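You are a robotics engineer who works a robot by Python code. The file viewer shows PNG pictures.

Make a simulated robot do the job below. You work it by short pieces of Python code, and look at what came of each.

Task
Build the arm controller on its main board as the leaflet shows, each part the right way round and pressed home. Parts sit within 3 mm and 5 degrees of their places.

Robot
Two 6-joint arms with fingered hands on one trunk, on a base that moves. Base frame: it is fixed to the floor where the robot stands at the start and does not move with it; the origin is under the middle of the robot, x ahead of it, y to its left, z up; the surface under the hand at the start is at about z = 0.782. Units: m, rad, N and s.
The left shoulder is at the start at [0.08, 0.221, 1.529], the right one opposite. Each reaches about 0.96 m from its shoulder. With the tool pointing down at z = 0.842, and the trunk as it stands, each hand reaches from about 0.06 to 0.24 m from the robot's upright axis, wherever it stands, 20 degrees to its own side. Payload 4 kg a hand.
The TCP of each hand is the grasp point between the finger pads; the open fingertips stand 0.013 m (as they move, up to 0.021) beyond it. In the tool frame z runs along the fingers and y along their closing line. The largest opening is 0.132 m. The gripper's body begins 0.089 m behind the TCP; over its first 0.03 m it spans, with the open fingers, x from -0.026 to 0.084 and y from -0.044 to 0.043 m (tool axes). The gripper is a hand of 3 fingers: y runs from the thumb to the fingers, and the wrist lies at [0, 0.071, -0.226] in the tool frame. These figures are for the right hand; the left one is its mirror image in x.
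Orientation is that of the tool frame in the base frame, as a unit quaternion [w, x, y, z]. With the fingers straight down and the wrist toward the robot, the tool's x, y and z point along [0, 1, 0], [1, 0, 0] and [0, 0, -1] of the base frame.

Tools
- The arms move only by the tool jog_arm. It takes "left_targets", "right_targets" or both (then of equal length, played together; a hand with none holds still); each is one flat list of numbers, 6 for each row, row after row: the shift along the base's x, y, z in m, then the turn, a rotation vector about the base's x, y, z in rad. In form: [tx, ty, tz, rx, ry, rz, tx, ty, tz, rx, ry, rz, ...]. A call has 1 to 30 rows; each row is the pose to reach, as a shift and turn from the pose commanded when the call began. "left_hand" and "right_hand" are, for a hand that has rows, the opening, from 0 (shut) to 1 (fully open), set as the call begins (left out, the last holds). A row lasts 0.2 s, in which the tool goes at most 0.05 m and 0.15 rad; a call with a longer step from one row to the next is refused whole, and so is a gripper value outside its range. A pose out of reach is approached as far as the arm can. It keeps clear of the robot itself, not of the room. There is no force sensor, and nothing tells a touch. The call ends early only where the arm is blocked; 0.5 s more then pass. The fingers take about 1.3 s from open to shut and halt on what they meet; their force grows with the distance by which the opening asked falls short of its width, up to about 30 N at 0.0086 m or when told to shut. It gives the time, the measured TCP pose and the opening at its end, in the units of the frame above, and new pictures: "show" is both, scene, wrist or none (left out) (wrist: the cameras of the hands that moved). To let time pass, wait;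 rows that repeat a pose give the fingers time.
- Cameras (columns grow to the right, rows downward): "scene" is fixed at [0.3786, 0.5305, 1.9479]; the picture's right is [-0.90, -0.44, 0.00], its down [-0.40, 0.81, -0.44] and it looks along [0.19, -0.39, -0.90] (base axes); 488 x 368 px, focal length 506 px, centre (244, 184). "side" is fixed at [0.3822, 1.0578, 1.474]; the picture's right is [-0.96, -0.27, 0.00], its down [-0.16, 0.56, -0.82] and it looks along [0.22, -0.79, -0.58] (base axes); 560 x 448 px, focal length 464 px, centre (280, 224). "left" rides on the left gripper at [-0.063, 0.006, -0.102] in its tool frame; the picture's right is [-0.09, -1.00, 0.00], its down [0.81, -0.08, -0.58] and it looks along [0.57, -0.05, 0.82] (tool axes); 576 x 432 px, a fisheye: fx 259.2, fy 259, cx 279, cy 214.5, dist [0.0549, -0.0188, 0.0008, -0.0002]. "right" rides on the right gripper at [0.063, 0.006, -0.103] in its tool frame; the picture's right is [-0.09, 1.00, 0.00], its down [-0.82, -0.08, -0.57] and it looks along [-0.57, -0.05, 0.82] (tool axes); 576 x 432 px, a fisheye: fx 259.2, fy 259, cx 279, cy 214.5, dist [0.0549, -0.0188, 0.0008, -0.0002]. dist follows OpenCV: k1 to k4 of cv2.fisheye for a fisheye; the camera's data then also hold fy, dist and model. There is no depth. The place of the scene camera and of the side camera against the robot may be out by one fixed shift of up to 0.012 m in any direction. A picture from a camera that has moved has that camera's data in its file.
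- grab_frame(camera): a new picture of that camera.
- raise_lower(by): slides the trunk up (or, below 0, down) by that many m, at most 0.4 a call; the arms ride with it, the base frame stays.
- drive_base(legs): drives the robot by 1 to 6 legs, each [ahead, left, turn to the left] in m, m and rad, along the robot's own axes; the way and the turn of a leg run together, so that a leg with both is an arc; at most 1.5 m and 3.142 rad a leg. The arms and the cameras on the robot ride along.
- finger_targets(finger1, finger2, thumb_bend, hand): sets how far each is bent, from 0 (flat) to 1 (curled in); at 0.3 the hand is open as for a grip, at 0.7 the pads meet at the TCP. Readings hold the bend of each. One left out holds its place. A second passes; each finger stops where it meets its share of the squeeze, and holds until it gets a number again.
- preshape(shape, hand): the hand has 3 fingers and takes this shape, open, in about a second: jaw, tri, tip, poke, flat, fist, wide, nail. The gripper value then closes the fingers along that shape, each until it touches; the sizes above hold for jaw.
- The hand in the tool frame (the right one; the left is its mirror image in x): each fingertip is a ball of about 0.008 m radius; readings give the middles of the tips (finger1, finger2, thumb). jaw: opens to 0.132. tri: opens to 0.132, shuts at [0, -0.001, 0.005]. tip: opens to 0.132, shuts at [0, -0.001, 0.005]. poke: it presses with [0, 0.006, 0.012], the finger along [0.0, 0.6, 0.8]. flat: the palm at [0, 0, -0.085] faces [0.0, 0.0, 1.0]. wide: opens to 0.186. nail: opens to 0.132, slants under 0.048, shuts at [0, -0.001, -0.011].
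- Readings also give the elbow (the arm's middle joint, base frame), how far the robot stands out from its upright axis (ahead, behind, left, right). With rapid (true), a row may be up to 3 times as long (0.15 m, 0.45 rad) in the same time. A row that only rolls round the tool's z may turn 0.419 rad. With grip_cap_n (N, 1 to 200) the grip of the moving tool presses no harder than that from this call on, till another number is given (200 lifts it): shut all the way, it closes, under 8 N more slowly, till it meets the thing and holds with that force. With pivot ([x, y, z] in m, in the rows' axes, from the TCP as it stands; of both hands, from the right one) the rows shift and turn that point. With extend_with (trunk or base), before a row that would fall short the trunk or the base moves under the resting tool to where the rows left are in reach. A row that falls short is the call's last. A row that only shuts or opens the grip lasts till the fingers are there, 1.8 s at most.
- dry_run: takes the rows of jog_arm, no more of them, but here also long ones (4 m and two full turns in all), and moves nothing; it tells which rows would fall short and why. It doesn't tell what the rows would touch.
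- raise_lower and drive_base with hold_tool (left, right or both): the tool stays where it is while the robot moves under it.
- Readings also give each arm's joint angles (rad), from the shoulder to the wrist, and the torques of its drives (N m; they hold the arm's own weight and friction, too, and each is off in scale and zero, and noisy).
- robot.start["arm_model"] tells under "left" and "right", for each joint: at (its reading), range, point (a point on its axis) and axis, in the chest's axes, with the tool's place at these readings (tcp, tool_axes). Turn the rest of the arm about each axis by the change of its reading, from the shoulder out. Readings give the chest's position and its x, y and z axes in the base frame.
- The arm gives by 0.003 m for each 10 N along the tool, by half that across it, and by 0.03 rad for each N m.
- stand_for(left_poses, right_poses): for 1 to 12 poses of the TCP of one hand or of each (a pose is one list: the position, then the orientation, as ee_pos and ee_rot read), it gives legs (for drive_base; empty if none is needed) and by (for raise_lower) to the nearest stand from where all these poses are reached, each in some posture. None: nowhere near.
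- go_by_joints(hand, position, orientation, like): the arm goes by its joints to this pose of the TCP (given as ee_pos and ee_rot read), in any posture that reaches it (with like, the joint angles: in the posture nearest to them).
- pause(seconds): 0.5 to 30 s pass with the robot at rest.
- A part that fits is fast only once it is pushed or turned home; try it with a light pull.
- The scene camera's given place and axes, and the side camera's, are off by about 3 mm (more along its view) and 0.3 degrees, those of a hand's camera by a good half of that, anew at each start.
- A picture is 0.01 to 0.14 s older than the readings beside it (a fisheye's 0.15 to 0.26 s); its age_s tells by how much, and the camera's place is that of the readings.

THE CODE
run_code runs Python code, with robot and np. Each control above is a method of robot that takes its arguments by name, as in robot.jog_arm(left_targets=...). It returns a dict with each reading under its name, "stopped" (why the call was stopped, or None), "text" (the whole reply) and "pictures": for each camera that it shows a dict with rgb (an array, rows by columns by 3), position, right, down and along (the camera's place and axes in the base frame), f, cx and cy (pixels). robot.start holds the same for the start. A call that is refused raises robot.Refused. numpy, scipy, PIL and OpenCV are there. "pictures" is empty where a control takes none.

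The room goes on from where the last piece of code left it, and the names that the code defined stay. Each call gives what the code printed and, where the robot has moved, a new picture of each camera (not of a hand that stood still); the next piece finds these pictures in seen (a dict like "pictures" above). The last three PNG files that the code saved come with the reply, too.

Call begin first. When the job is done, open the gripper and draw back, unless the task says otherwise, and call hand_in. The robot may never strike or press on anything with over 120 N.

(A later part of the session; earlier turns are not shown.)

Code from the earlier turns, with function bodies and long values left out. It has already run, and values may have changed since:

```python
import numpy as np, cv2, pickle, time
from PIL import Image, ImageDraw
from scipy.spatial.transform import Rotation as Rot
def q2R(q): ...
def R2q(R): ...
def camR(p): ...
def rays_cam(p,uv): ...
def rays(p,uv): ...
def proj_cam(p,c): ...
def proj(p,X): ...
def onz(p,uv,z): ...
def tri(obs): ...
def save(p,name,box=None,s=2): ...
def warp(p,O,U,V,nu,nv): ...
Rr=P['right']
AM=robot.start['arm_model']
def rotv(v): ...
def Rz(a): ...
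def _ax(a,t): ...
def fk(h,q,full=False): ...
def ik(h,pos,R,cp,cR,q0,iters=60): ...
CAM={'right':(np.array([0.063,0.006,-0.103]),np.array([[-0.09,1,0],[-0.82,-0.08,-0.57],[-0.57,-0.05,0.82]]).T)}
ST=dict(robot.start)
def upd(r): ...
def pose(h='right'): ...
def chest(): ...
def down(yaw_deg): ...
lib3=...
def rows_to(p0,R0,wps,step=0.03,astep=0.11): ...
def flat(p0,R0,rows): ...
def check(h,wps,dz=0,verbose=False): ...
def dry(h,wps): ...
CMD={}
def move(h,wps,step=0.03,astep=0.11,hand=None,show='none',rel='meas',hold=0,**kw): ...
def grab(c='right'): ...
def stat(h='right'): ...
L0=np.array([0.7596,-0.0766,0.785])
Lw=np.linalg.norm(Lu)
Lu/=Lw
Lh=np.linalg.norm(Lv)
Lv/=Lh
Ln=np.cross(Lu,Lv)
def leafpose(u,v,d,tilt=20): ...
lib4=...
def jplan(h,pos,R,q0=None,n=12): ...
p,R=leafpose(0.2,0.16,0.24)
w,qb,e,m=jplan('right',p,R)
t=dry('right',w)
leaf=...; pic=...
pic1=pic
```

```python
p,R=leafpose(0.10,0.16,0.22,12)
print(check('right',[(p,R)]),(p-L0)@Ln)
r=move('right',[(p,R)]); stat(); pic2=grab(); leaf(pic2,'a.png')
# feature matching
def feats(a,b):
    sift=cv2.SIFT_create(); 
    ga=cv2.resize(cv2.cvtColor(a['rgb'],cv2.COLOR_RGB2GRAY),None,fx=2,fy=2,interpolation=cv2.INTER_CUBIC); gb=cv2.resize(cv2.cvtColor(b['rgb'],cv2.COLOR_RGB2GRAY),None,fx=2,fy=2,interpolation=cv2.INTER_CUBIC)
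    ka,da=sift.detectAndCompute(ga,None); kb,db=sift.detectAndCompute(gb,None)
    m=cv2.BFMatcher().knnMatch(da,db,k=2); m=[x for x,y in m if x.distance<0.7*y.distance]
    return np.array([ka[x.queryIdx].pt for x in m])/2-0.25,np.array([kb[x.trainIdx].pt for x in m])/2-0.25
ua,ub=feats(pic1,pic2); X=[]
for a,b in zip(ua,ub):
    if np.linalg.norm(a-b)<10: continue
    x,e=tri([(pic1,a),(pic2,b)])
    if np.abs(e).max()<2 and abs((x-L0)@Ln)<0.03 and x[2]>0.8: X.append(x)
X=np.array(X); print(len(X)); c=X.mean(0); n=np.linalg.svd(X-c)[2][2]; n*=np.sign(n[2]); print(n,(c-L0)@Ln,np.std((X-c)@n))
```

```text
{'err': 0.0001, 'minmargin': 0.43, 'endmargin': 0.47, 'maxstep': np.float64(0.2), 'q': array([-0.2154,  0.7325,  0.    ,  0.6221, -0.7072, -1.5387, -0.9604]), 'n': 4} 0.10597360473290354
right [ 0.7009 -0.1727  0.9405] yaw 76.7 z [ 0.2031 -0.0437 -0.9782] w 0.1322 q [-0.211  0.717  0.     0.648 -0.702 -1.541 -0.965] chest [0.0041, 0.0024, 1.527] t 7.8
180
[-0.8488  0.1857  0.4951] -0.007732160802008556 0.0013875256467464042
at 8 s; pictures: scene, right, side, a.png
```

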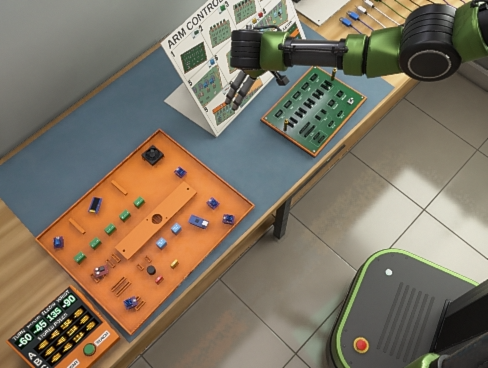

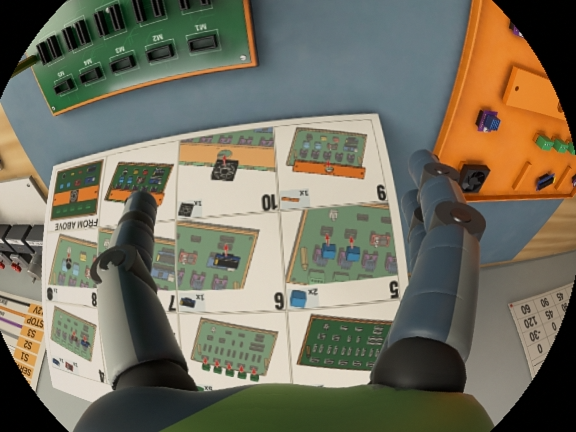

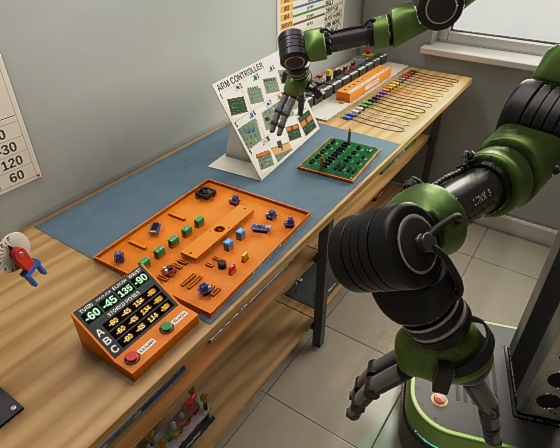

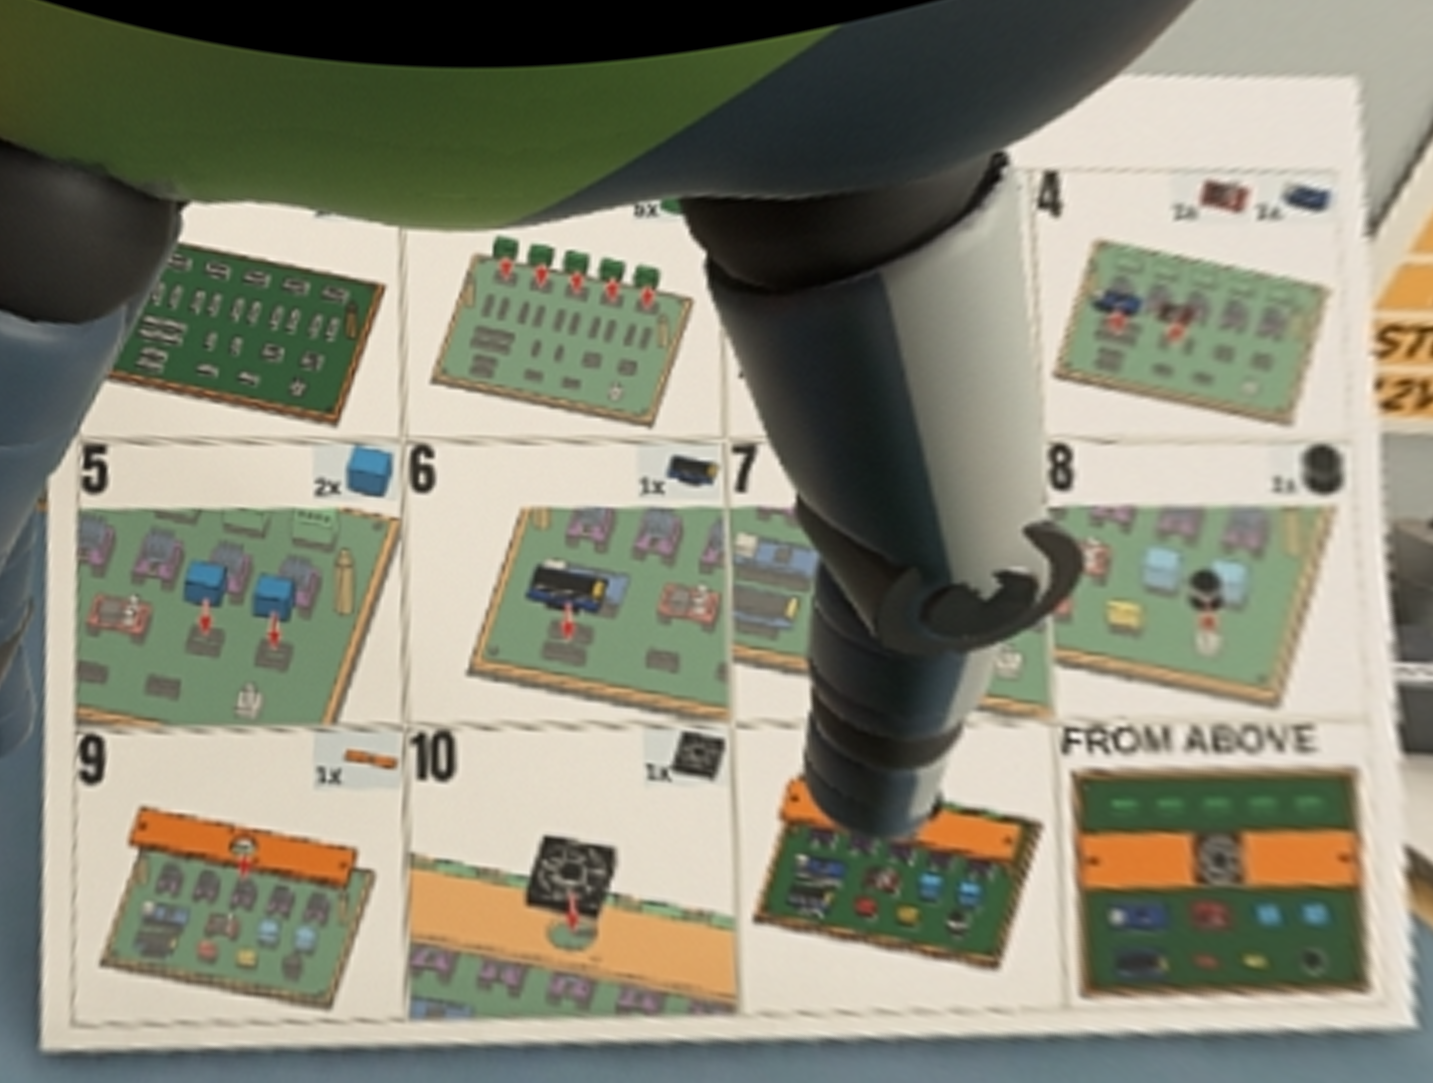

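```python
Ln=n.copy(); L0=np.array([0.7561,-0.0809,0.789]); L0-=Ln*((L0-c)@Ln)
Lu=np.cross([0,0,1],Ln); Lu/=np.linalg.norm(Lu); Lv=np.cross(Ln,Lu); print(L0,Lu,Lv,Ln)
def leafpose(u,v,d,tilt=20):
    R=rotv(Lu*np.radians(tilt))@down(77.7)
    cam=L0+Lu*u+Lv*v+Ln*d
    return cam-R@CAM['right'][0],R
cp,cR=chest()
for dz in [0,-0.1,-0.15,-0.2]:
  print(dz)
  for v in [0.23,0.15,0.07]:
    s=''
    for u in [0.06,0.16,0.26,0.36]:
        p,R=leafpose(u,v,0.145,12); q,e,m=ik('right',p,R,cp+[0,0,dz],cR,ST['right_joint angles'])
        s+=' | %s e%.3f m%.2f d%.3f'%(np.round(p,2),e,m,(p-L0)@Ln)
    print(s)
```

```text
[ 0.7615 -0.0821  0.7859] [-0.2138 -0.9769  0.    ] [ 0.4836 -0.1058  0.8689] [-0.8488  0.1857  0.4951]
0
 | [ 0.82 -0.16  0.97] e0.076 m0.00 d0.030 | [ 0.8  -0.26  0.97] e0.047 m0.00 d0.030 | [ 0.77 -0.36  0.97] e0.030 m0.03 d0.030 | [ 0.75 -0.45  0.97] e0.022 m0.43 d0.030
 | [ 0.78 -0.15  0.9 ] e0.077 m0.00 d0.030 | [ 0.76 -0.25  0.9 ] e0.048 m0.00 d0.030 | [ 0.74 -0.35  0.9 ] e0.030 m0.00 d0.030 | [ 0.71 -0.45  0.9 ] e0.024 m0.40 d0.030
 | [ 0.74 -0.14  0.83] e0.086 m0.00 d0.030 | [ 0.72 -0.24  0.83] e0.057 m0.00 d0.030 | [ 0.7  -0.34  0.83] e0.040 m0.00 d0.030 | [ 0.68 -0.44  0.83] e0.034 m0.40 d0.030
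-0.1
 | [ 0.82 -0.16  0.97] e0.040 m0.00 d0.030 | [ 0.8  -0.26  0.97] e0.005 m0.26 d0.030 | [ 0.77 -0.36  0.97] e0.000 m0.53 d0.030 | [ 0.75 -0.45  0.97] e0.000 m0.60 d0.030
 | [ 0.78 -0.15  0.9 ] e0.031 m0.00 d0.030 | [ 0.76 -0.25  0.9 ] e0.000 m0.40 d0.030 | [ 0.74 -0.35  0.9 ] e0.000 m0.56 d0.030 | [ 0.71 -0.45  0.9 ] e0.000 m0.65 d0.030
 | [ 0.74 -0.14  0.83] e0.031 m0.00 d0.030 | [ 0.72 -0.24  0.83] e0.000 m0.41 d0.030 | [ 0.7  -0.34  0.83] e0.000 m0.64 d0.030 | [ 0.68 -0.44  0.83] e0.000 m0.73 d0.030
-0.15
 | [ 0.82 -0.16  0.97] e0.030 m0.11 d0.030 | [ 0.8  -0.26  0.97] e0.000 m0.40 d0.030 | [ 0.77 -0.36  0.97] e0.000 m0.41 d0.030 | [ 0.75 -0.45  0.97] e0.000 m0.49 d0.030
 | [ 0.78 -0.15  0.9 ] e0.010 m0.00 d0.030 | [ 0.76 -0.25  0.9 ] e0.000 m0.40 d0.030 | [ 0.74 -0.35  0.9 ] e0.000 m0.44 d0.030 | [ 0.71 -0.45  0.9 ] e0.000 m0.53 d0.030
 | [ 0.74 -0.14  0.83] e0.004 m0.25 d0.030 | [ 0.72 -0.24  0.83] e0.000 m0.45 d0.030 | [ 0.7  -0.34  0.83] e0.000 m0.50 d0.030 | [ 0.68 -0.44  0.83] e0.000 m0.60 d0.030
-0.2
 | [ 0.82 -0.16  0.97] e0.011 m0.33 d0.030 | [ 0.8  -0.26  0.97] e0.000 m0.29 d0.030 | [ 0.77 -0.36  0.97] e0.000 m0.31 d0.030 | [ 0.75 -0.45  0.97] e0.000 m0.39 d0.030
 | [ 0.78 -0.15  0.9 ] e0.000 m0.34 d0.030 | [ 0.76 -0.25  0.9 ] e0.000 m0.29 d0.030 | [ 0.74 -0.35  0.9 ] e0.000 m0.33 d0.030 | [ 0.71 -0.45  0.9 ] e0.000 m0.42 d0.030
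 | [ 0.74 -0.14  0.83] e0.000 m0.34 d0.030 | [ 0.72 -0.24  0.83] e0.000 m0.33 d0.030 | [ 0.7  -0.34  0.83] e0.000 m0.39 d0.030 | [ 0.68 -0.44  0.83] e0.000 m0.49 d0.030
at 8 s; pictures: none, as the robot has not moved
```

```python
r=upd(robot.drive_base(legs=[[0.08,0,0]],hold_tool='right')); print(r['stopped'],r['robot x, y, heading']); stat()
r=upd(robot.raise_lower(by=-0.08,hold_tool='right')); print(r['stopped']); stat(); stat('left')
pic3=grab(); leaf(pic3,'a.png')
cp,cR=chest()
for v in [0.23,0.15,0.07]:
    s=''
    for u in [0.06,0.16,0.26,0.36]:
        p,R=leafpose(u,v,0.145,12); q,e,m=ik('right',p,R,cp,cR,ST['right_joint angles'])
        s+=' | %s e%.3f m%.2f d%.3f'%(np.round(p,2),e,m,(p-L0)@Ln)
    print(s)
print(np.abs(pic3['rgb'].astype(float)-pic2['rgb']).mean(), pic3['position'],pic2['position'])
```

```text
None [0.0779, 0.0008, -0.006]
right [ 0.6993 -0.1699  0.942 ] yaw 76.7 z [ 0.2031 -0.0437 -0.9782] w 0.1322 q [-0.243  0.401  0.     1.18  -0.705 -1.728 -1.082] chest [0.0807, 0.0019, 1.5279] t 10.2
None
right [ 0.6997 -0.1718  0.9426] yaw 76.7 z [ 0.2031 -0.0437 -0.9782] w 0.1322 q [-0.243  0.407  0.     1.408 -0.744 -1.901 -1.241] chest [0.0817, 0.0032, 1.4483] t 12.0
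left [0.385  0.7191 0.9149] yaw 0.0 z [ 0.     -0.0028 -1.    ] w 0.1319 q [ 1.033  0.571  0.     1.08  -0.642 -1.97  -1.194] chest [0.0817, 0.0032, 1.4483] t 12.0
 | [ 0.82 -0.16  0.97] e0.000 m0.30 d0.030 | [ 0.8  -0.26  0.97] e0.000 m0.30 d0.030 | [ 0.77 -0.36  0.97] e0.000 m0.37 d0.030 | [ 0.75 -0.45  0.97] e0.000 m0.48 d0.030
 | [ 0.78 -0.15  0.9 ] e0.000 m0.35 d0.030 | [ 0.76 -0.25  0.9 ] e0.000 m0.37 d0.030 | [ 0.74 -0.35  0.9 ] e0.000 m0.45 d0.030 | [ 0.71 -0.45  0.9 ] e0.000 m0.57 d0.030
 | [ 0.74 -0.14  0.83] e0.000 m0.44 d0.030 | [ 0.72 -0.24  0.83] e0.000 m0.47 d0.030 | [ 0.7  -0.34  0.83] e0.000 m0.56 d0.030 | [ 0.68 -0.44  0.83] e0.000 m0.68 d0.030
8.13811996313443 [ 0.6189 -0.1473  1.0284] [ 0.6213 -0.1467  1.0286]
at 12 s; pictures: scene, left, side, a.png
```

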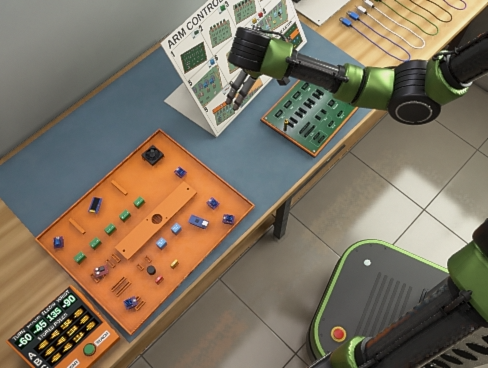

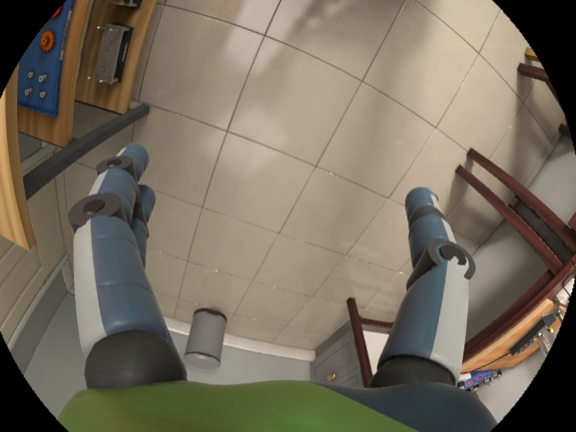

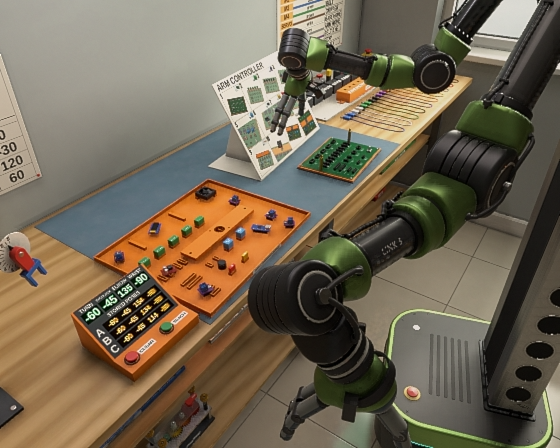

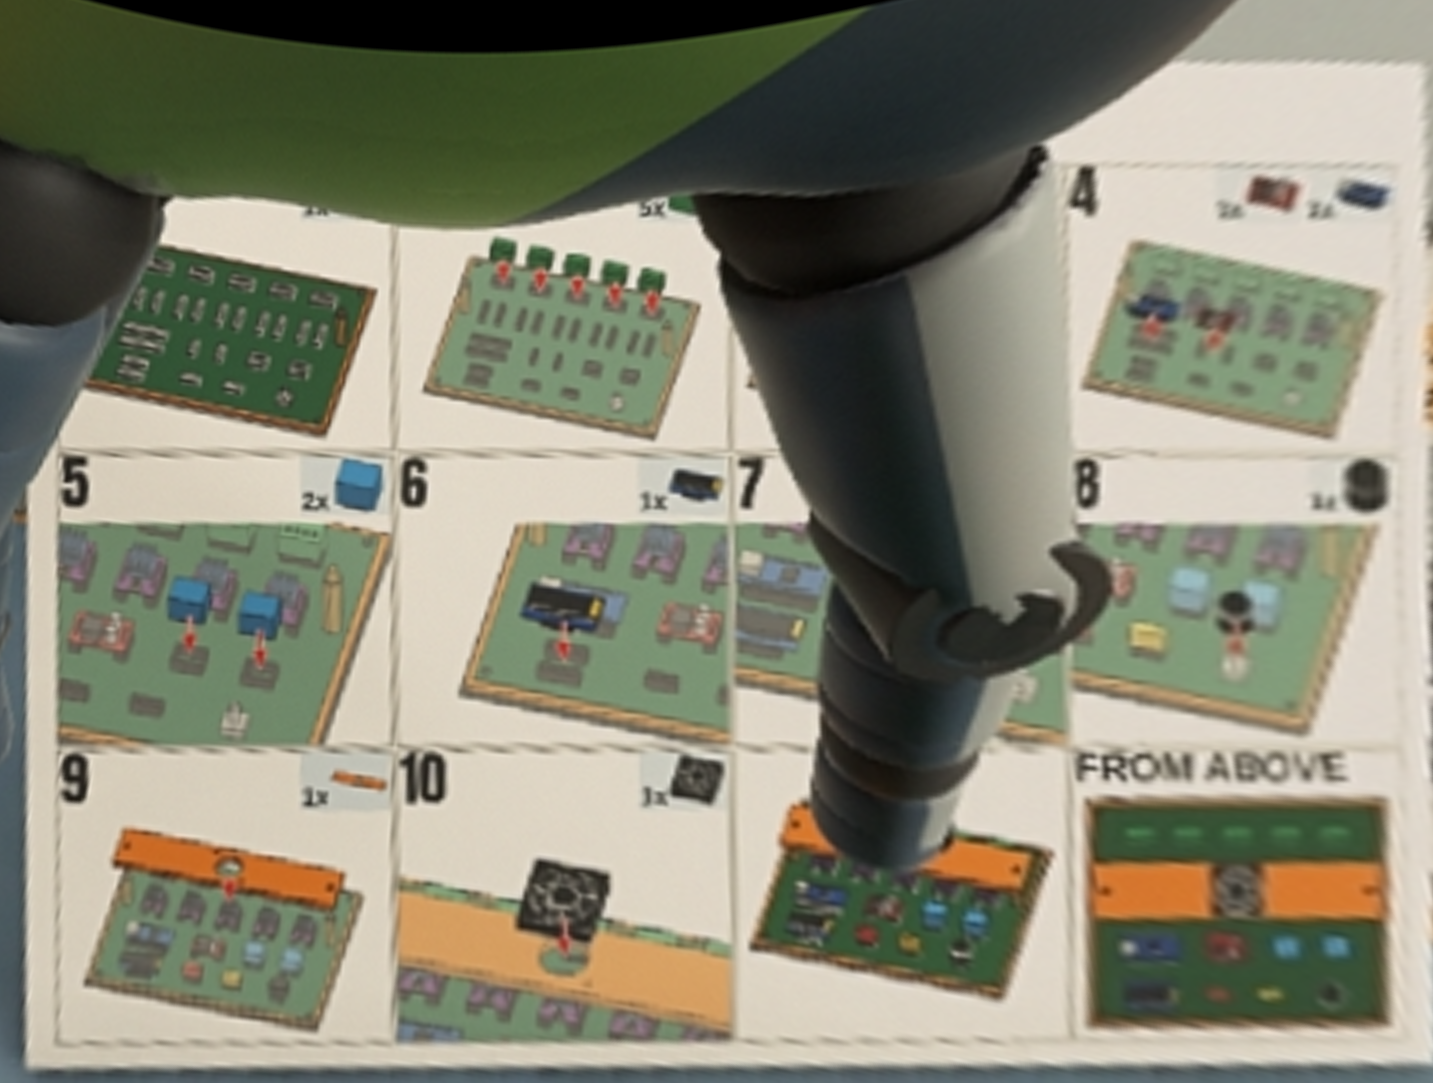

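```python
LP={}
order=[(0,1),(0,0),(1,0),(2,0),(3,0),(3,1),(2,1),(1,1),(0,2),(1,2),(2,2),(3,2)]
US=[0.059,0.16,0.26,0.361]; VS=[0.222,0.137,0.05]
for i,j in order:
    p,R=leafpose(US[i],VS[j]+(0.0 if j<2 else 0.015),0.146,12)
    r=move('right',[(p,R)],step=0.025,hold=1)
    if r['stopped']: break
    LP[(i,j)]=grab()
p,R=leafpose(0.3,0.15,0.22,12); move('right',[(p,R)]); stat()
def panel(i,j,res=0.00015):
    return warp(LP[(i,j)],L0+Lu*(US[i]-0.053)+Lv*(VS[j]+0.046),Lu*res,-Lv*res,int(0.106/res),int(0.092/res))
for j,nm in enumerate('abc'):
    Image.fromarray(np.vstack([np.hstack([panel(0,j),panel(1,j)]),np.hstack([panel(2,j),panel(3,j)])])).save(nm+'.png')
pickle.dump(LP,open('LP.pkl','wb'))
```

```text
right [ 0.6613 -0.3729  0.9364] yaw 77.6 z [ 0.203  -0.046  -0.9781] w 0.1322 q [ 0.159  0.267  0.     1.593 -0.71  -1.665 -1.578] chest [0.0815, 0.0018, 1.4473] t 31.4
at 31 s; pictures: scene, right, side, a.png, b.png, c.png
```

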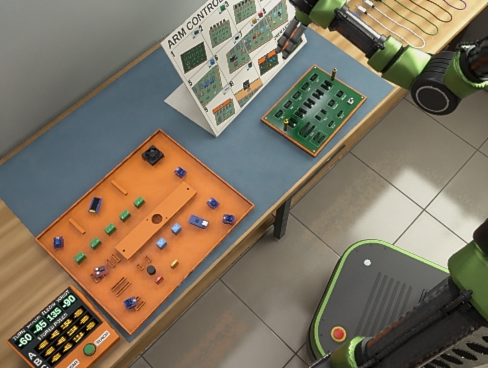

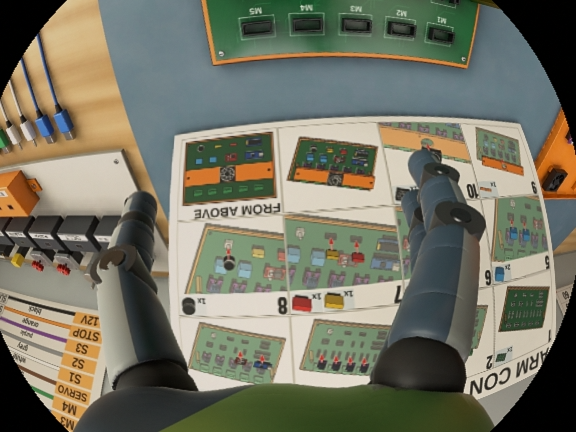

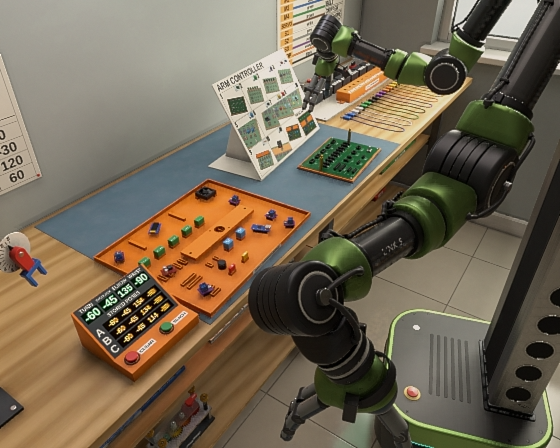

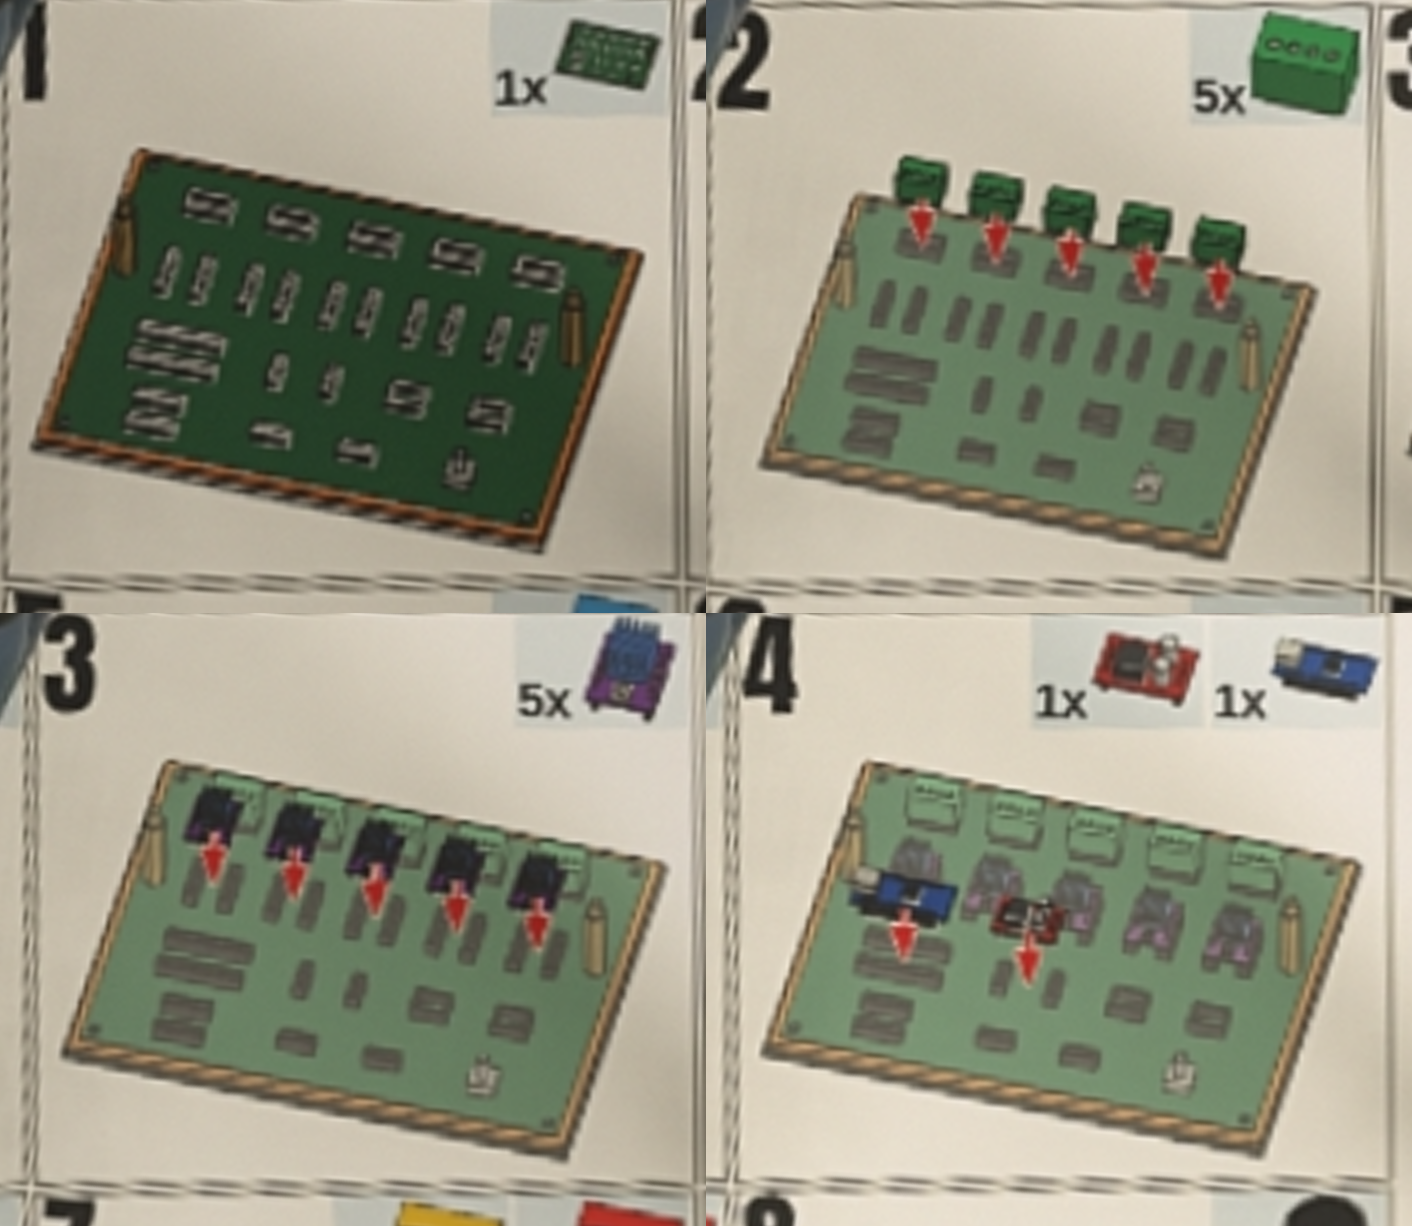

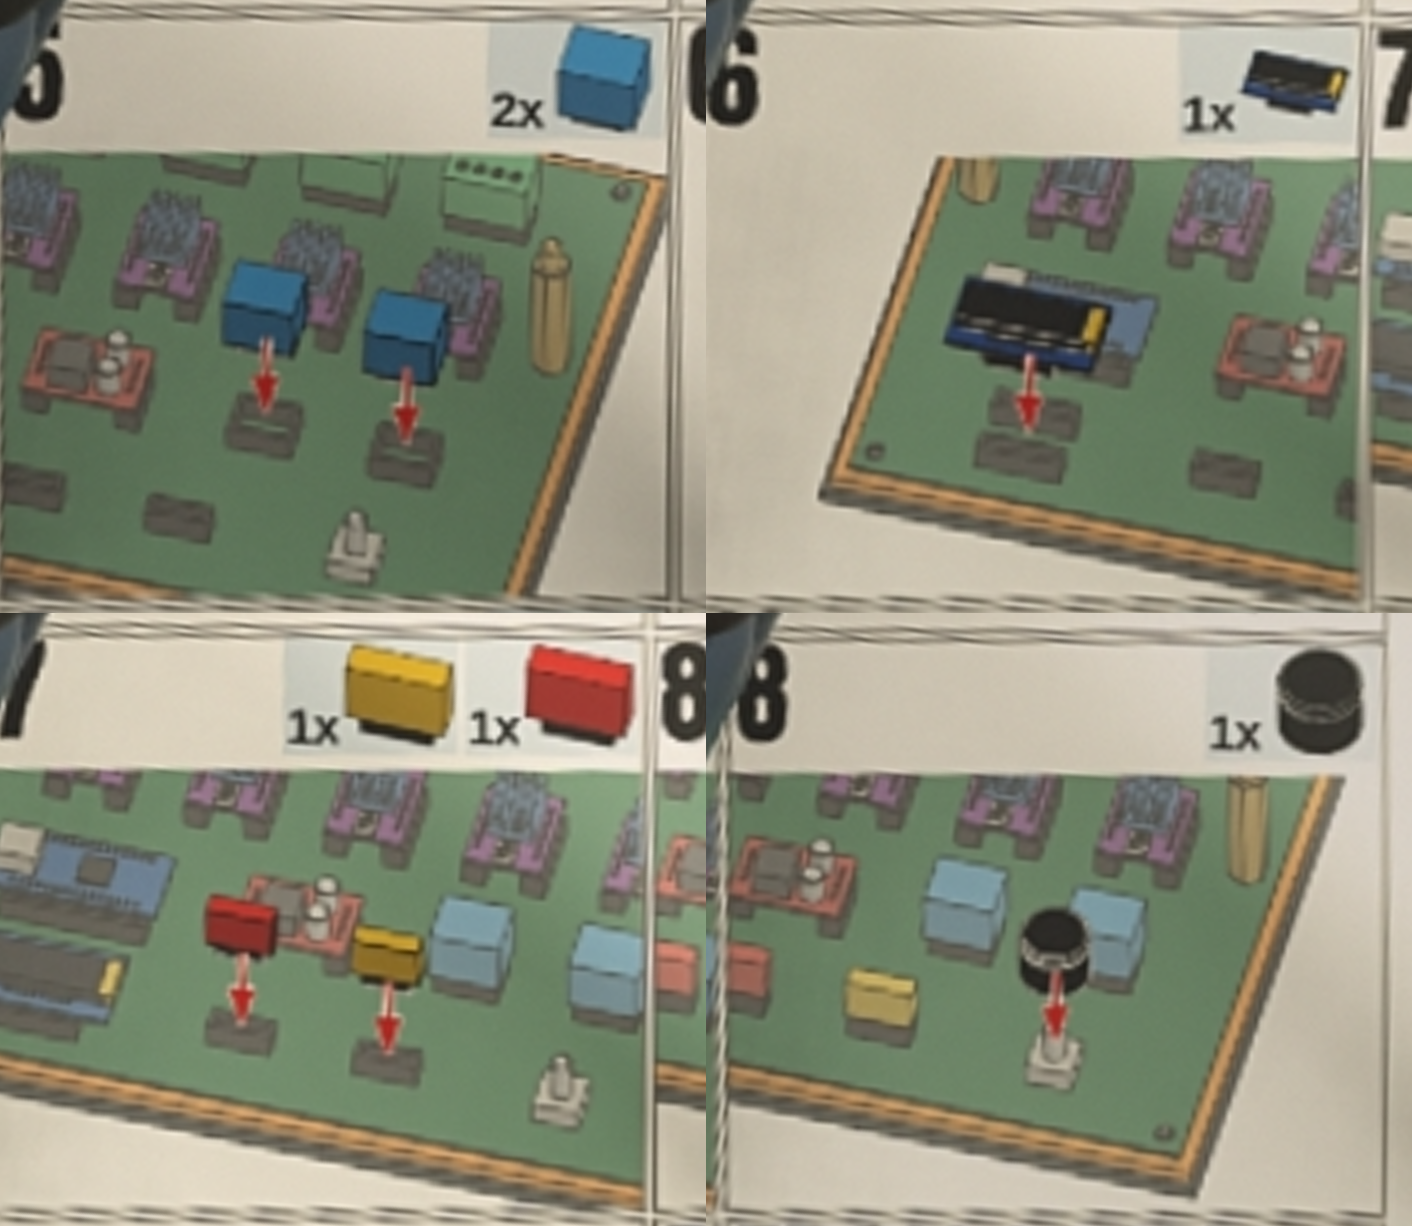

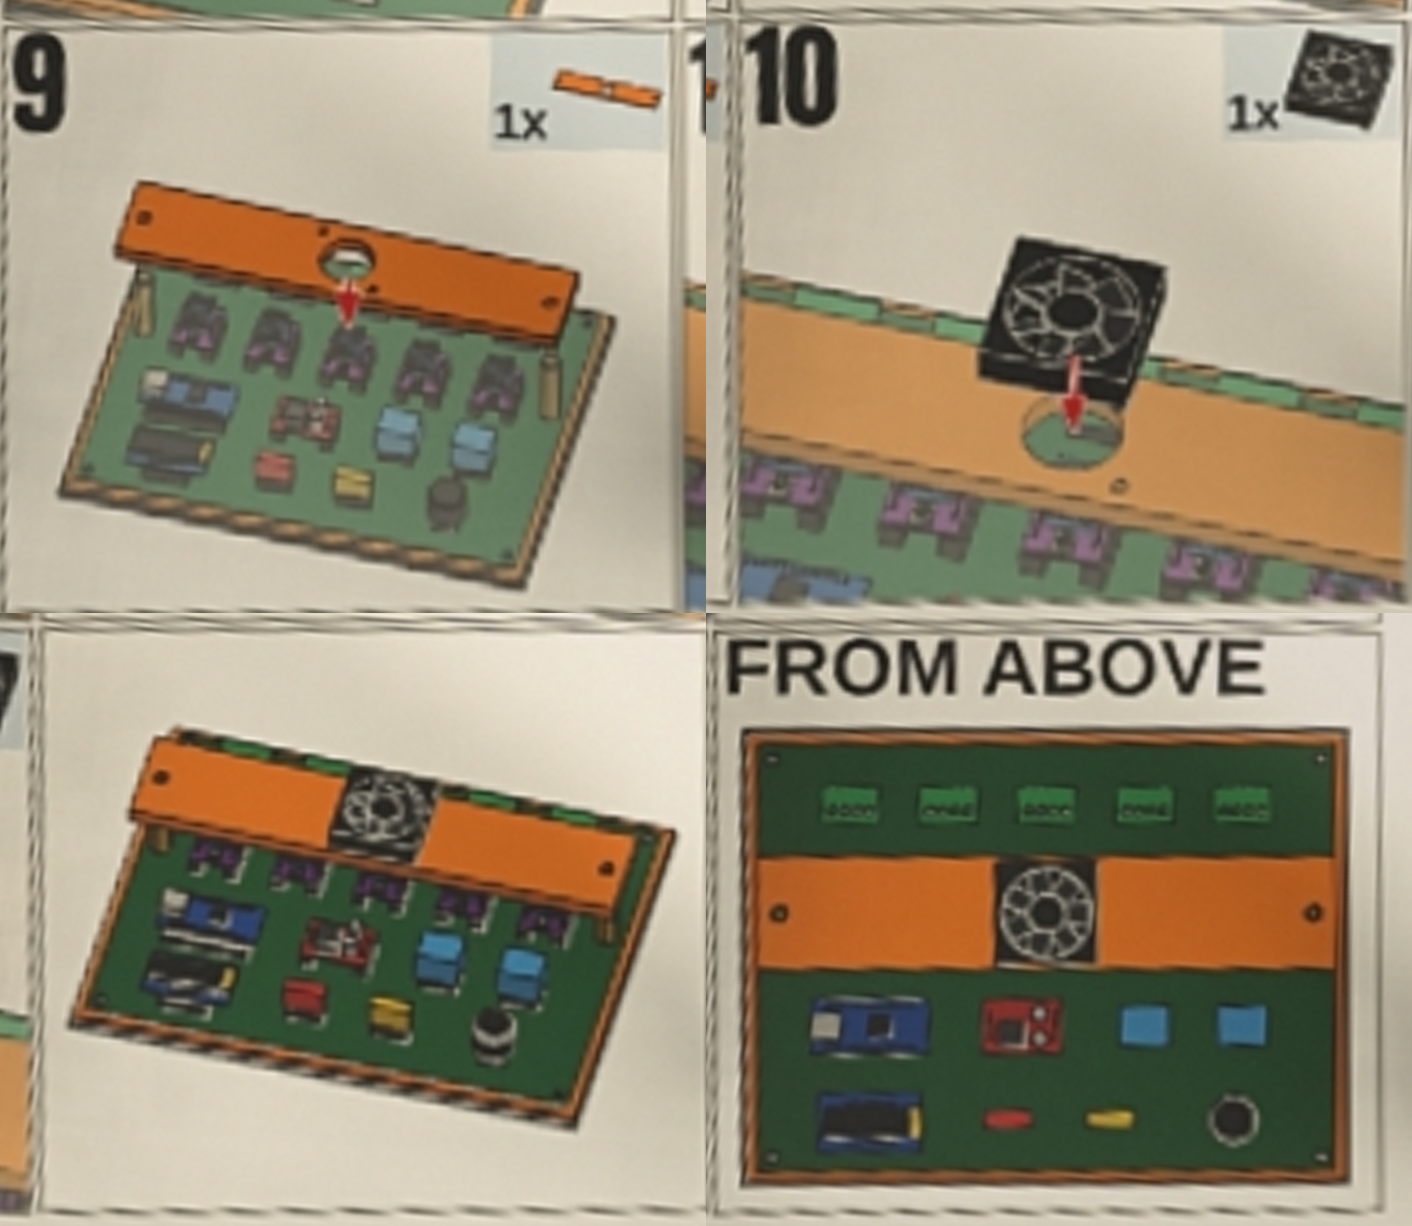

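```python
Bc=np.array([0.557,-0.272,0.79]); By=-13.5
bu=Rz(np.radians(By))@np.array([0,-1,0]); bv=Rz(np.radians(By))@np.array([1,0,0])
def campose(cam,R): return np.array(cam)-R@CAM['right'][0],R
R=rotv(bu*np.radians(0))@down(77)
w=[campose(Bc+bv*-0.05+[0,0,0.19],R)]
print(w,check('right',w))
r=move('right',w); stat()
b1=grab(); save(b1,'a.png',s=2.5)
SH={}
ims=[]
for sh in ['tri','tip','nail','jaw']:
    r=upd(robot.preshape(shape=sh,hand='right')); 
    for o in [1,0.4,0.25,0.15,0.05,0]:
        r=upd(robot.jog_arm(right_targets=[0]*6,right_hand=o))
        print(sh,o,r['right_grip_width'],r['right_bend'],r['right_fingertips'])
        if o==0.15: ims.append(grab()['rgb'])
Image.fromarray(np.vstack([np.hstack(ims[:2]),np.hstack(ims[2:])])).save('b.png')
```

```text
[(array([ 0.5688, -0.2801,  0.878 ]), array([[-0.9744,  0.225 ,  0.    ],
       [ 0.225 ,  0.9744,  0.    ],
       [ 0.    ,  0.    , -1.    ]]))] {'err': 0.0, 'minmargin': 0.14, 'endmargin': 0.14, 'maxstep': np.float64(0.04), 'q': array([-0.0233,  0.1249,  0.    ,  1.624 , -0.7098, -1.8681, -1.495 ]), 'n': 5}
right [ 0.5694 -0.28    0.8816] yaw 77.3 z [ 0.  0. -1.] w 0.1322 q [-0.019  0.117  0.     1.644 -0.709 -1.871 -1.506] chest [0.0812, 0.0022, 1.4473] t 33.1
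tri 1 0.1322 [0.3, 0.3, 0.3] [[0.0121, 0.0744, 0.0051], [-0.0112, 0.074, 0.0047], [0.0, -0.0746, 0.0043]]
tri 0.4 0.0524 [0.54, 0.54, 0.54] [[0.012, 0.0334, 0.0045], [-0.012, 0.0341, 0.0053], [-0.0001, -0.0344, 0.0039]]
tri 0.25 0.0336 [0.61, 0.61, 0.6] [[0.0122, 0.0245, 0.0048], [-0.0126, 0.0246, 0.0052], [0.0003, -0.0247, 0.0035]]
tri 0.15 0.02 [0.64, 0.64, 0.64] [[0.0121, 0.017, 0.004], [-0.0123, 0.0171, 0.0047], [0.0004, -0.0184, 0.0043]]
tri 0.05 0.0074 [0.68, 0.68, 0.68] [[0.0119, 0.0106, 0.0044], [-0.0119, 0.0105, 0.0051], [-0.0001, -0.0122, 0.0043]]
tri 0 0.0 [0.74, 0.74, 0.75] [[0.013, 0.0008, 0.0034], [-0.0117, 0.0002, 0.0036], [0.0005, 0.0013, -0.0002]]
tip 1 0.1308 [0.3, 0.3, 0.3] [[0.0118, 0.074, 0.0049], [-0.0119, 0.0736, 0.0059], [0.0002, -0.0749, 0.0046]]
tip 0.4 0.0524 [0.54, 0.54, 0.54] [[0.012, 0.0336, 0.0046], [-0.0126, 0.0346, 0.0047], [-0.0001, -0.0352, 0.0037]]
tip 0.25 0.0294 [0.63, 0.63, 0.62] [[0.0124, 0.0211, 0.0044], [-0.0113, 0.0212, 0.0035], [0.0003, -0.0189, 0.0017]]
tip 0.15 0.0175 [0.65, 0.65, 0.65] [[0.0124, 0.016, 0.0056], [-0.0129, 0.0156, 0.0049], [0.0, -0.0162, 0.0036]]
tip 0.05 0.0077 [0.69, 0.69, 0.68] [[0.0124, 0.0097, 0.0039], [-0.0115, 0.0089, 0.0042], [-0.0007, -0.0094, 0.0031]]
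tip 0 0.0 [0.73, 0.73, 0.75] [[0.0121, -0.0001, 0.0031], [-0.0124, 0.0001, 0.0026], [-0.0001, 0.0023, -0.0008]]
nail 1 0.1315 [0.3, 0.3, 0.3] [[0.0118, 0.0737, 0.0056], [-0.0127, 0.0741, 0.0057], [-0.0001, -0.0744, 0.0037]]
nail 0.4 0.0529 [0.57, 0.57, 0.48] [[0.0117, 0.0334, -0.0072], [-0.012, 0.0331, -0.0078], [-0.0008, -0.0337, -0.0088]]
nail 0.25 0.0327 [0.65, 0.65, 0.48] [[0.0109, 0.0243, -0.0106], [-0.0127, 0.0244, -0.0107], [-0.0003, -0.0249, -0.0117]]
nail 0.15 0.0191 [0.71, 0.71, 0.5] [[0.0118, 0.0167, -0.012], [-0.0122, 0.0178, -0.0113], [0.0002, -0.0161, -0.0125]]
nail 0.05 0.0069 [0.73, 0.73, 0.56] [[0.0128, 0.0112, -0.0124], [-0.012, 0.0117, -0.012], [-0.0007, -0.0108, -0.013]]
nail 0 0.0 [0.78, 0.78, 0.63] [[0.0121, 0.0018, -0.0141], [-0.0128, 0.0024, -0.0137], [-0.0001, -0.0003, -0.0173]]
jaw 1 0.1317 [0.3, 0.3, 0.3] [[0.0123, 0.0734, 0.0055], [-0.0123, 0.0727, 0.0057], [0.0, -0.0748, 0.004]]
jaw 0.4 0.0529 [0.54, 0.54, 0.54] [[0.0123, 0.0337, 0.0053], [-0.0117, 0.0331, 0.005], [-0.0003, -0.0348, 0.0039]]
jaw 0.25 0.0322 [0.6, 0.6, 0.6] [[0.0119, 0.0237, 0.0064], [-0.012, 0.0243, 0.0047], [0.0003, -0.0264, 0.004]]
jaw 0.15 0.0193 [0.65, 0.64, 0.65] [[0.0119, 0.0167, 0.005], [-0.0109, 0.018, 0.0047], [0.0, -0.0175, 0.0039]]
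jaw 0.05 0.0051 [0.68, 0.69, 0.68] [[0.0121, 0.0107, 0.0051], [-0.0117, 0.0099, 0.0049], [-0.0007, -0.0107, 0.0039]]
jaw 0 0.0001 [0.73, 0.73, 0.75] [[0.0113, 0.0013, 0.0028], [-0.0121, 0.0013, 0.0029], [0.0002, 0.0018, 0.0004]]
at 65 s; pictures: scene, right, side, a.png, b.png
```

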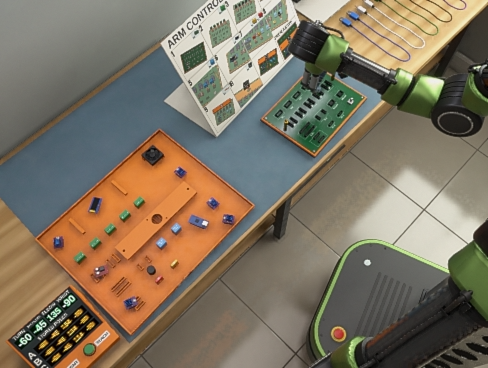

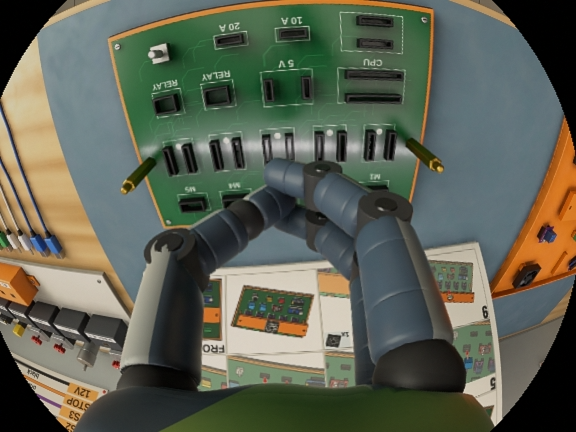

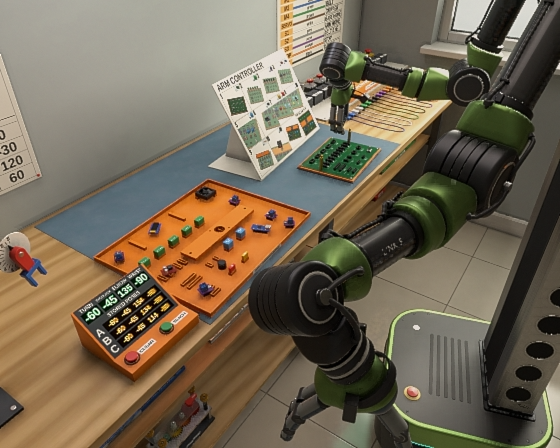

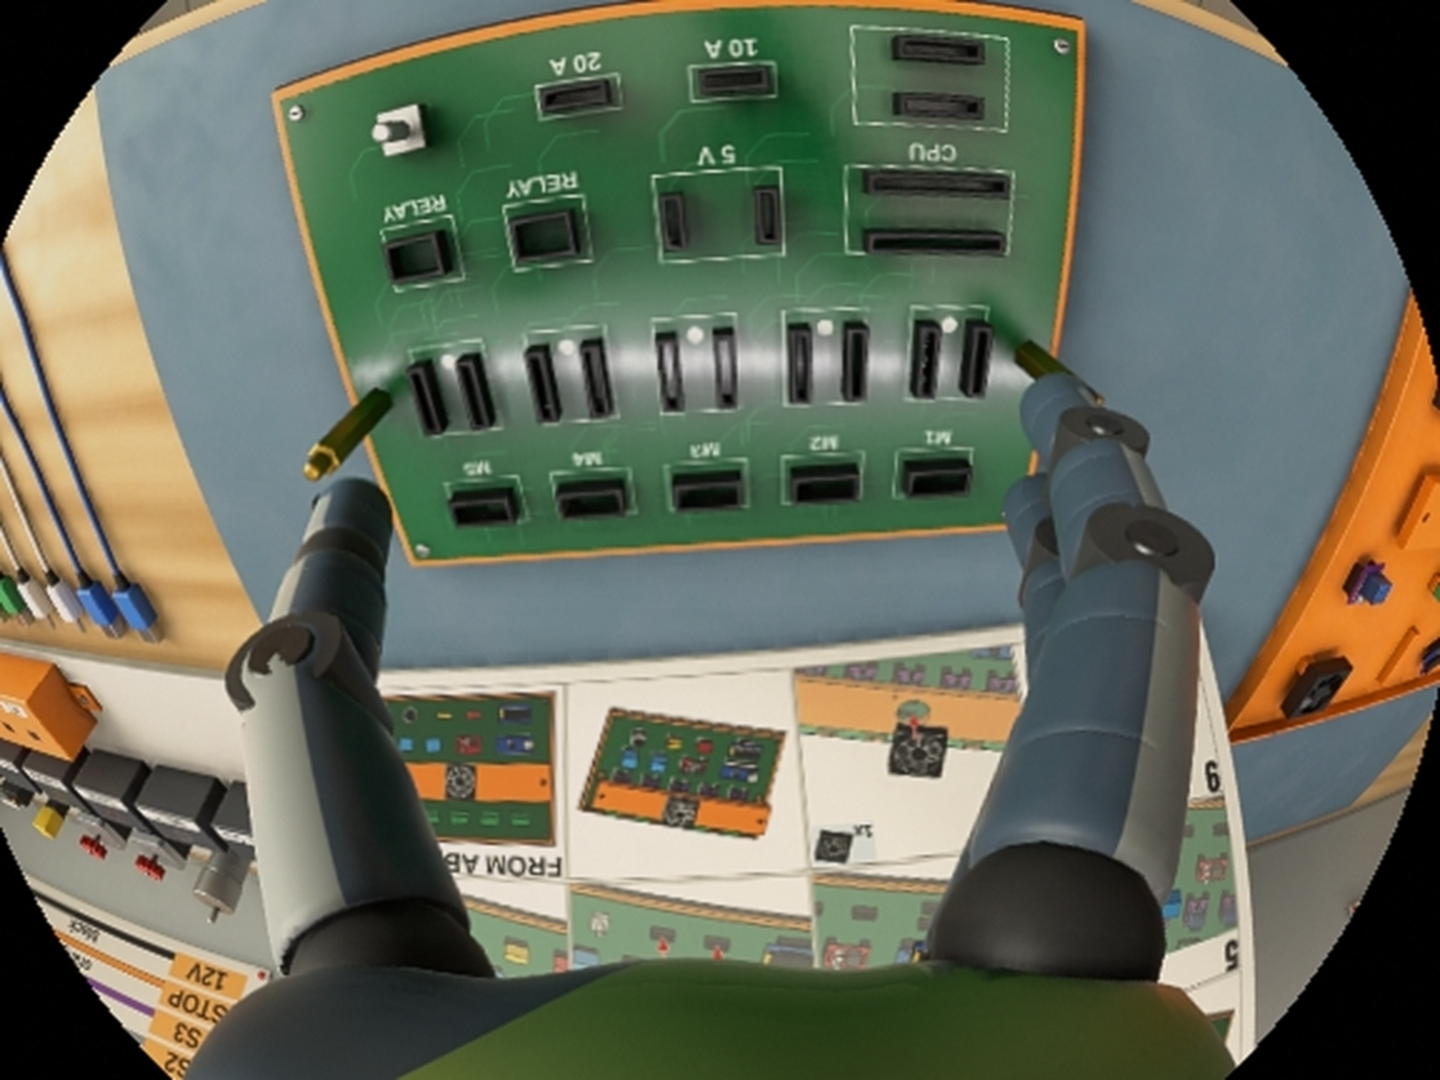

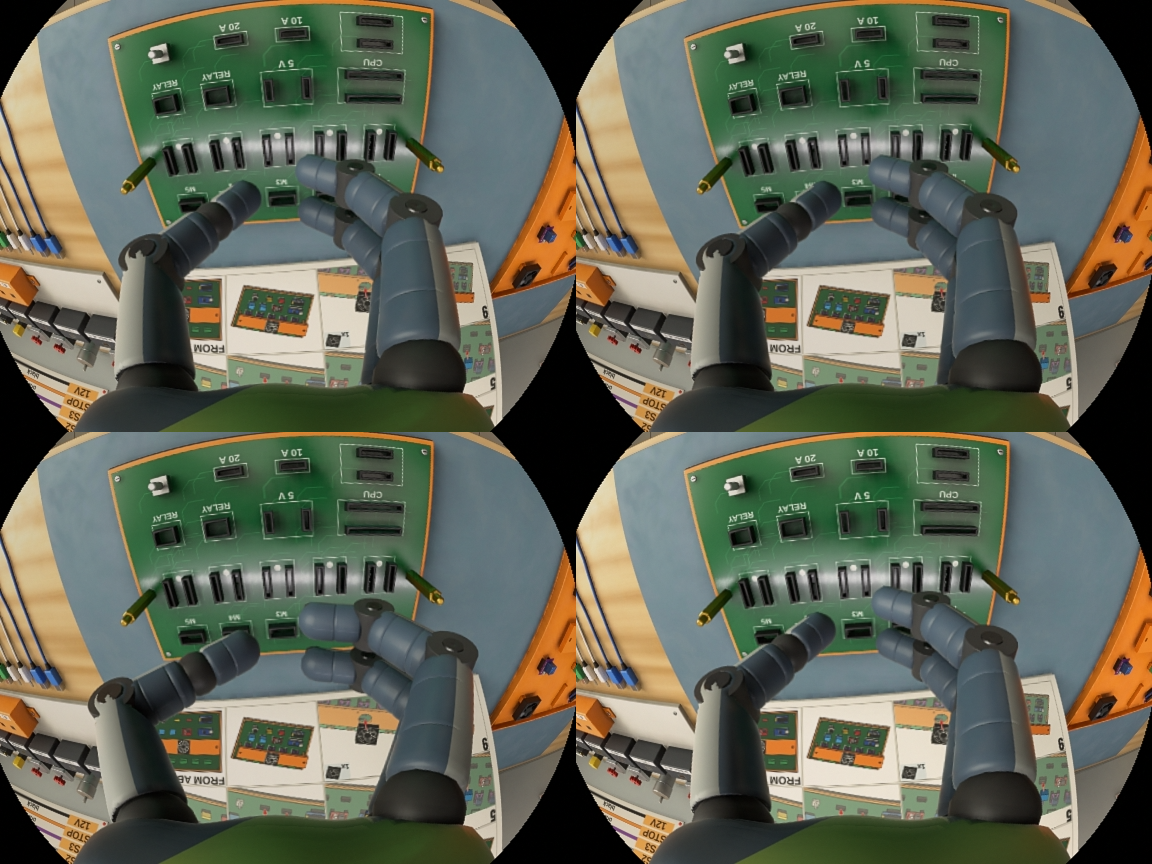

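```python
r=upd(robot.jog_arm(right_targets=[0]*6,right_hand=1))
r=upd(robot.raise_lower(by=0.06,hold_tool='right'))
BV=[b1]
views=[(0,-0.03,0.20,77,-8),(0.07,-0.03,0.18,77,0),(-0.07,-0.03,0.18,77,0),(0,0.03,0.18,77,-5),(0.0,-0.10,0.17,77,10),
       (0.07,0.0,0.18,120,0),(0.12,-0.03,0.18,140,0),(0.02,-0.02,0.18,140,0),(-0.05,-0.07,0.18,90,5)]
for u,v,h,yaw,tl in views:
    Rw=down(yaw); R=rotv(-Rw[:,1]*np.radians(tl))@Rw
    w=[campose(Bc+bu*u+bv*v+[0,0,h],R)]
    c=check('right',w); p=w[0][0]
    tips=np.array([p+R@t for t in [[0.012,0.083,0.013],[-0.02,0.083,0.013],[0,-0.083,0.013]]])
    print(p,c['err'],c['minmargin'],'leaf',((tips-L0)@Ln).min().round(3),'z',tips[:,2].min().round(3))
    if c['err']>0.001 or ((tips-L0)@Ln).min()<0.02 or tips[:,2].min()<0.852: print('skip'); continue
    r=move('right',w,hold=1); BV.append(grab())
def top(p,z=0.79,c=Bc,W=0.28,H=0.22,res=0.0004,yaw=None):
    u,v=(bu,bv) if yaw is None else (Rz(np.radians(yaw))@np.array([0,-1,0]),Rz(np.radians(yaw))@np.array([1,0,0]))
    O=np.array([c[0],c[1],z])-u*W/2+v*H/2
    return warp(p,O,u*res,-v*res,int(round(W/res)),int(round(H/res)))
def sheet(ims,nc,name):
    ims=list(ims)
    while len(ims)%nc: ims.append(np.zeros_like(ims[0]))
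    Image.fromarray(np.vstack([np.hstack(ims[i:i+nc]) for i in range(0,len(ims),nc)])).save(name)
sheet([top(p,res=0.0005) for p in BV],3,'a.png')
```

```text
[ 0.5738 -0.2814  0.8802] 0.0 0.2 leaf 0.145 z 0.865
[ 0.5719 -0.3528  0.868 ] 0.0 0.26 leaf 0.127 z 0.855
[ 0.6046 -0.2167  0.868 ] 0.0 0.24 leaf 0.124 z 0.855
[ 0.6377 -0.2967  0.8629] 0.0 0.28 leaf 0.079 z 0.848
skip
[ 0.5365 -0.2722  0.8706] 0.0 0.27 leaf 0.173 z 0.856
[ 0.5983 -0.3133  0.868 ] 0.0 0.44 leaf 0.081 z 0.855
[ 0.5448 -0.3368  0.868 ] 0.0 0.46 leaf 0.107 z 0.855
[ 0.5779 -0.2419  0.868 ] 0.0 0.55 leaf 0.096 z 0.855
[ 0.5726 -0.2127  0.8739] 0.0 0.37 leaf 0.157 z 0.86
at 80 s; pictures: scene, right, left, side, a.png
```

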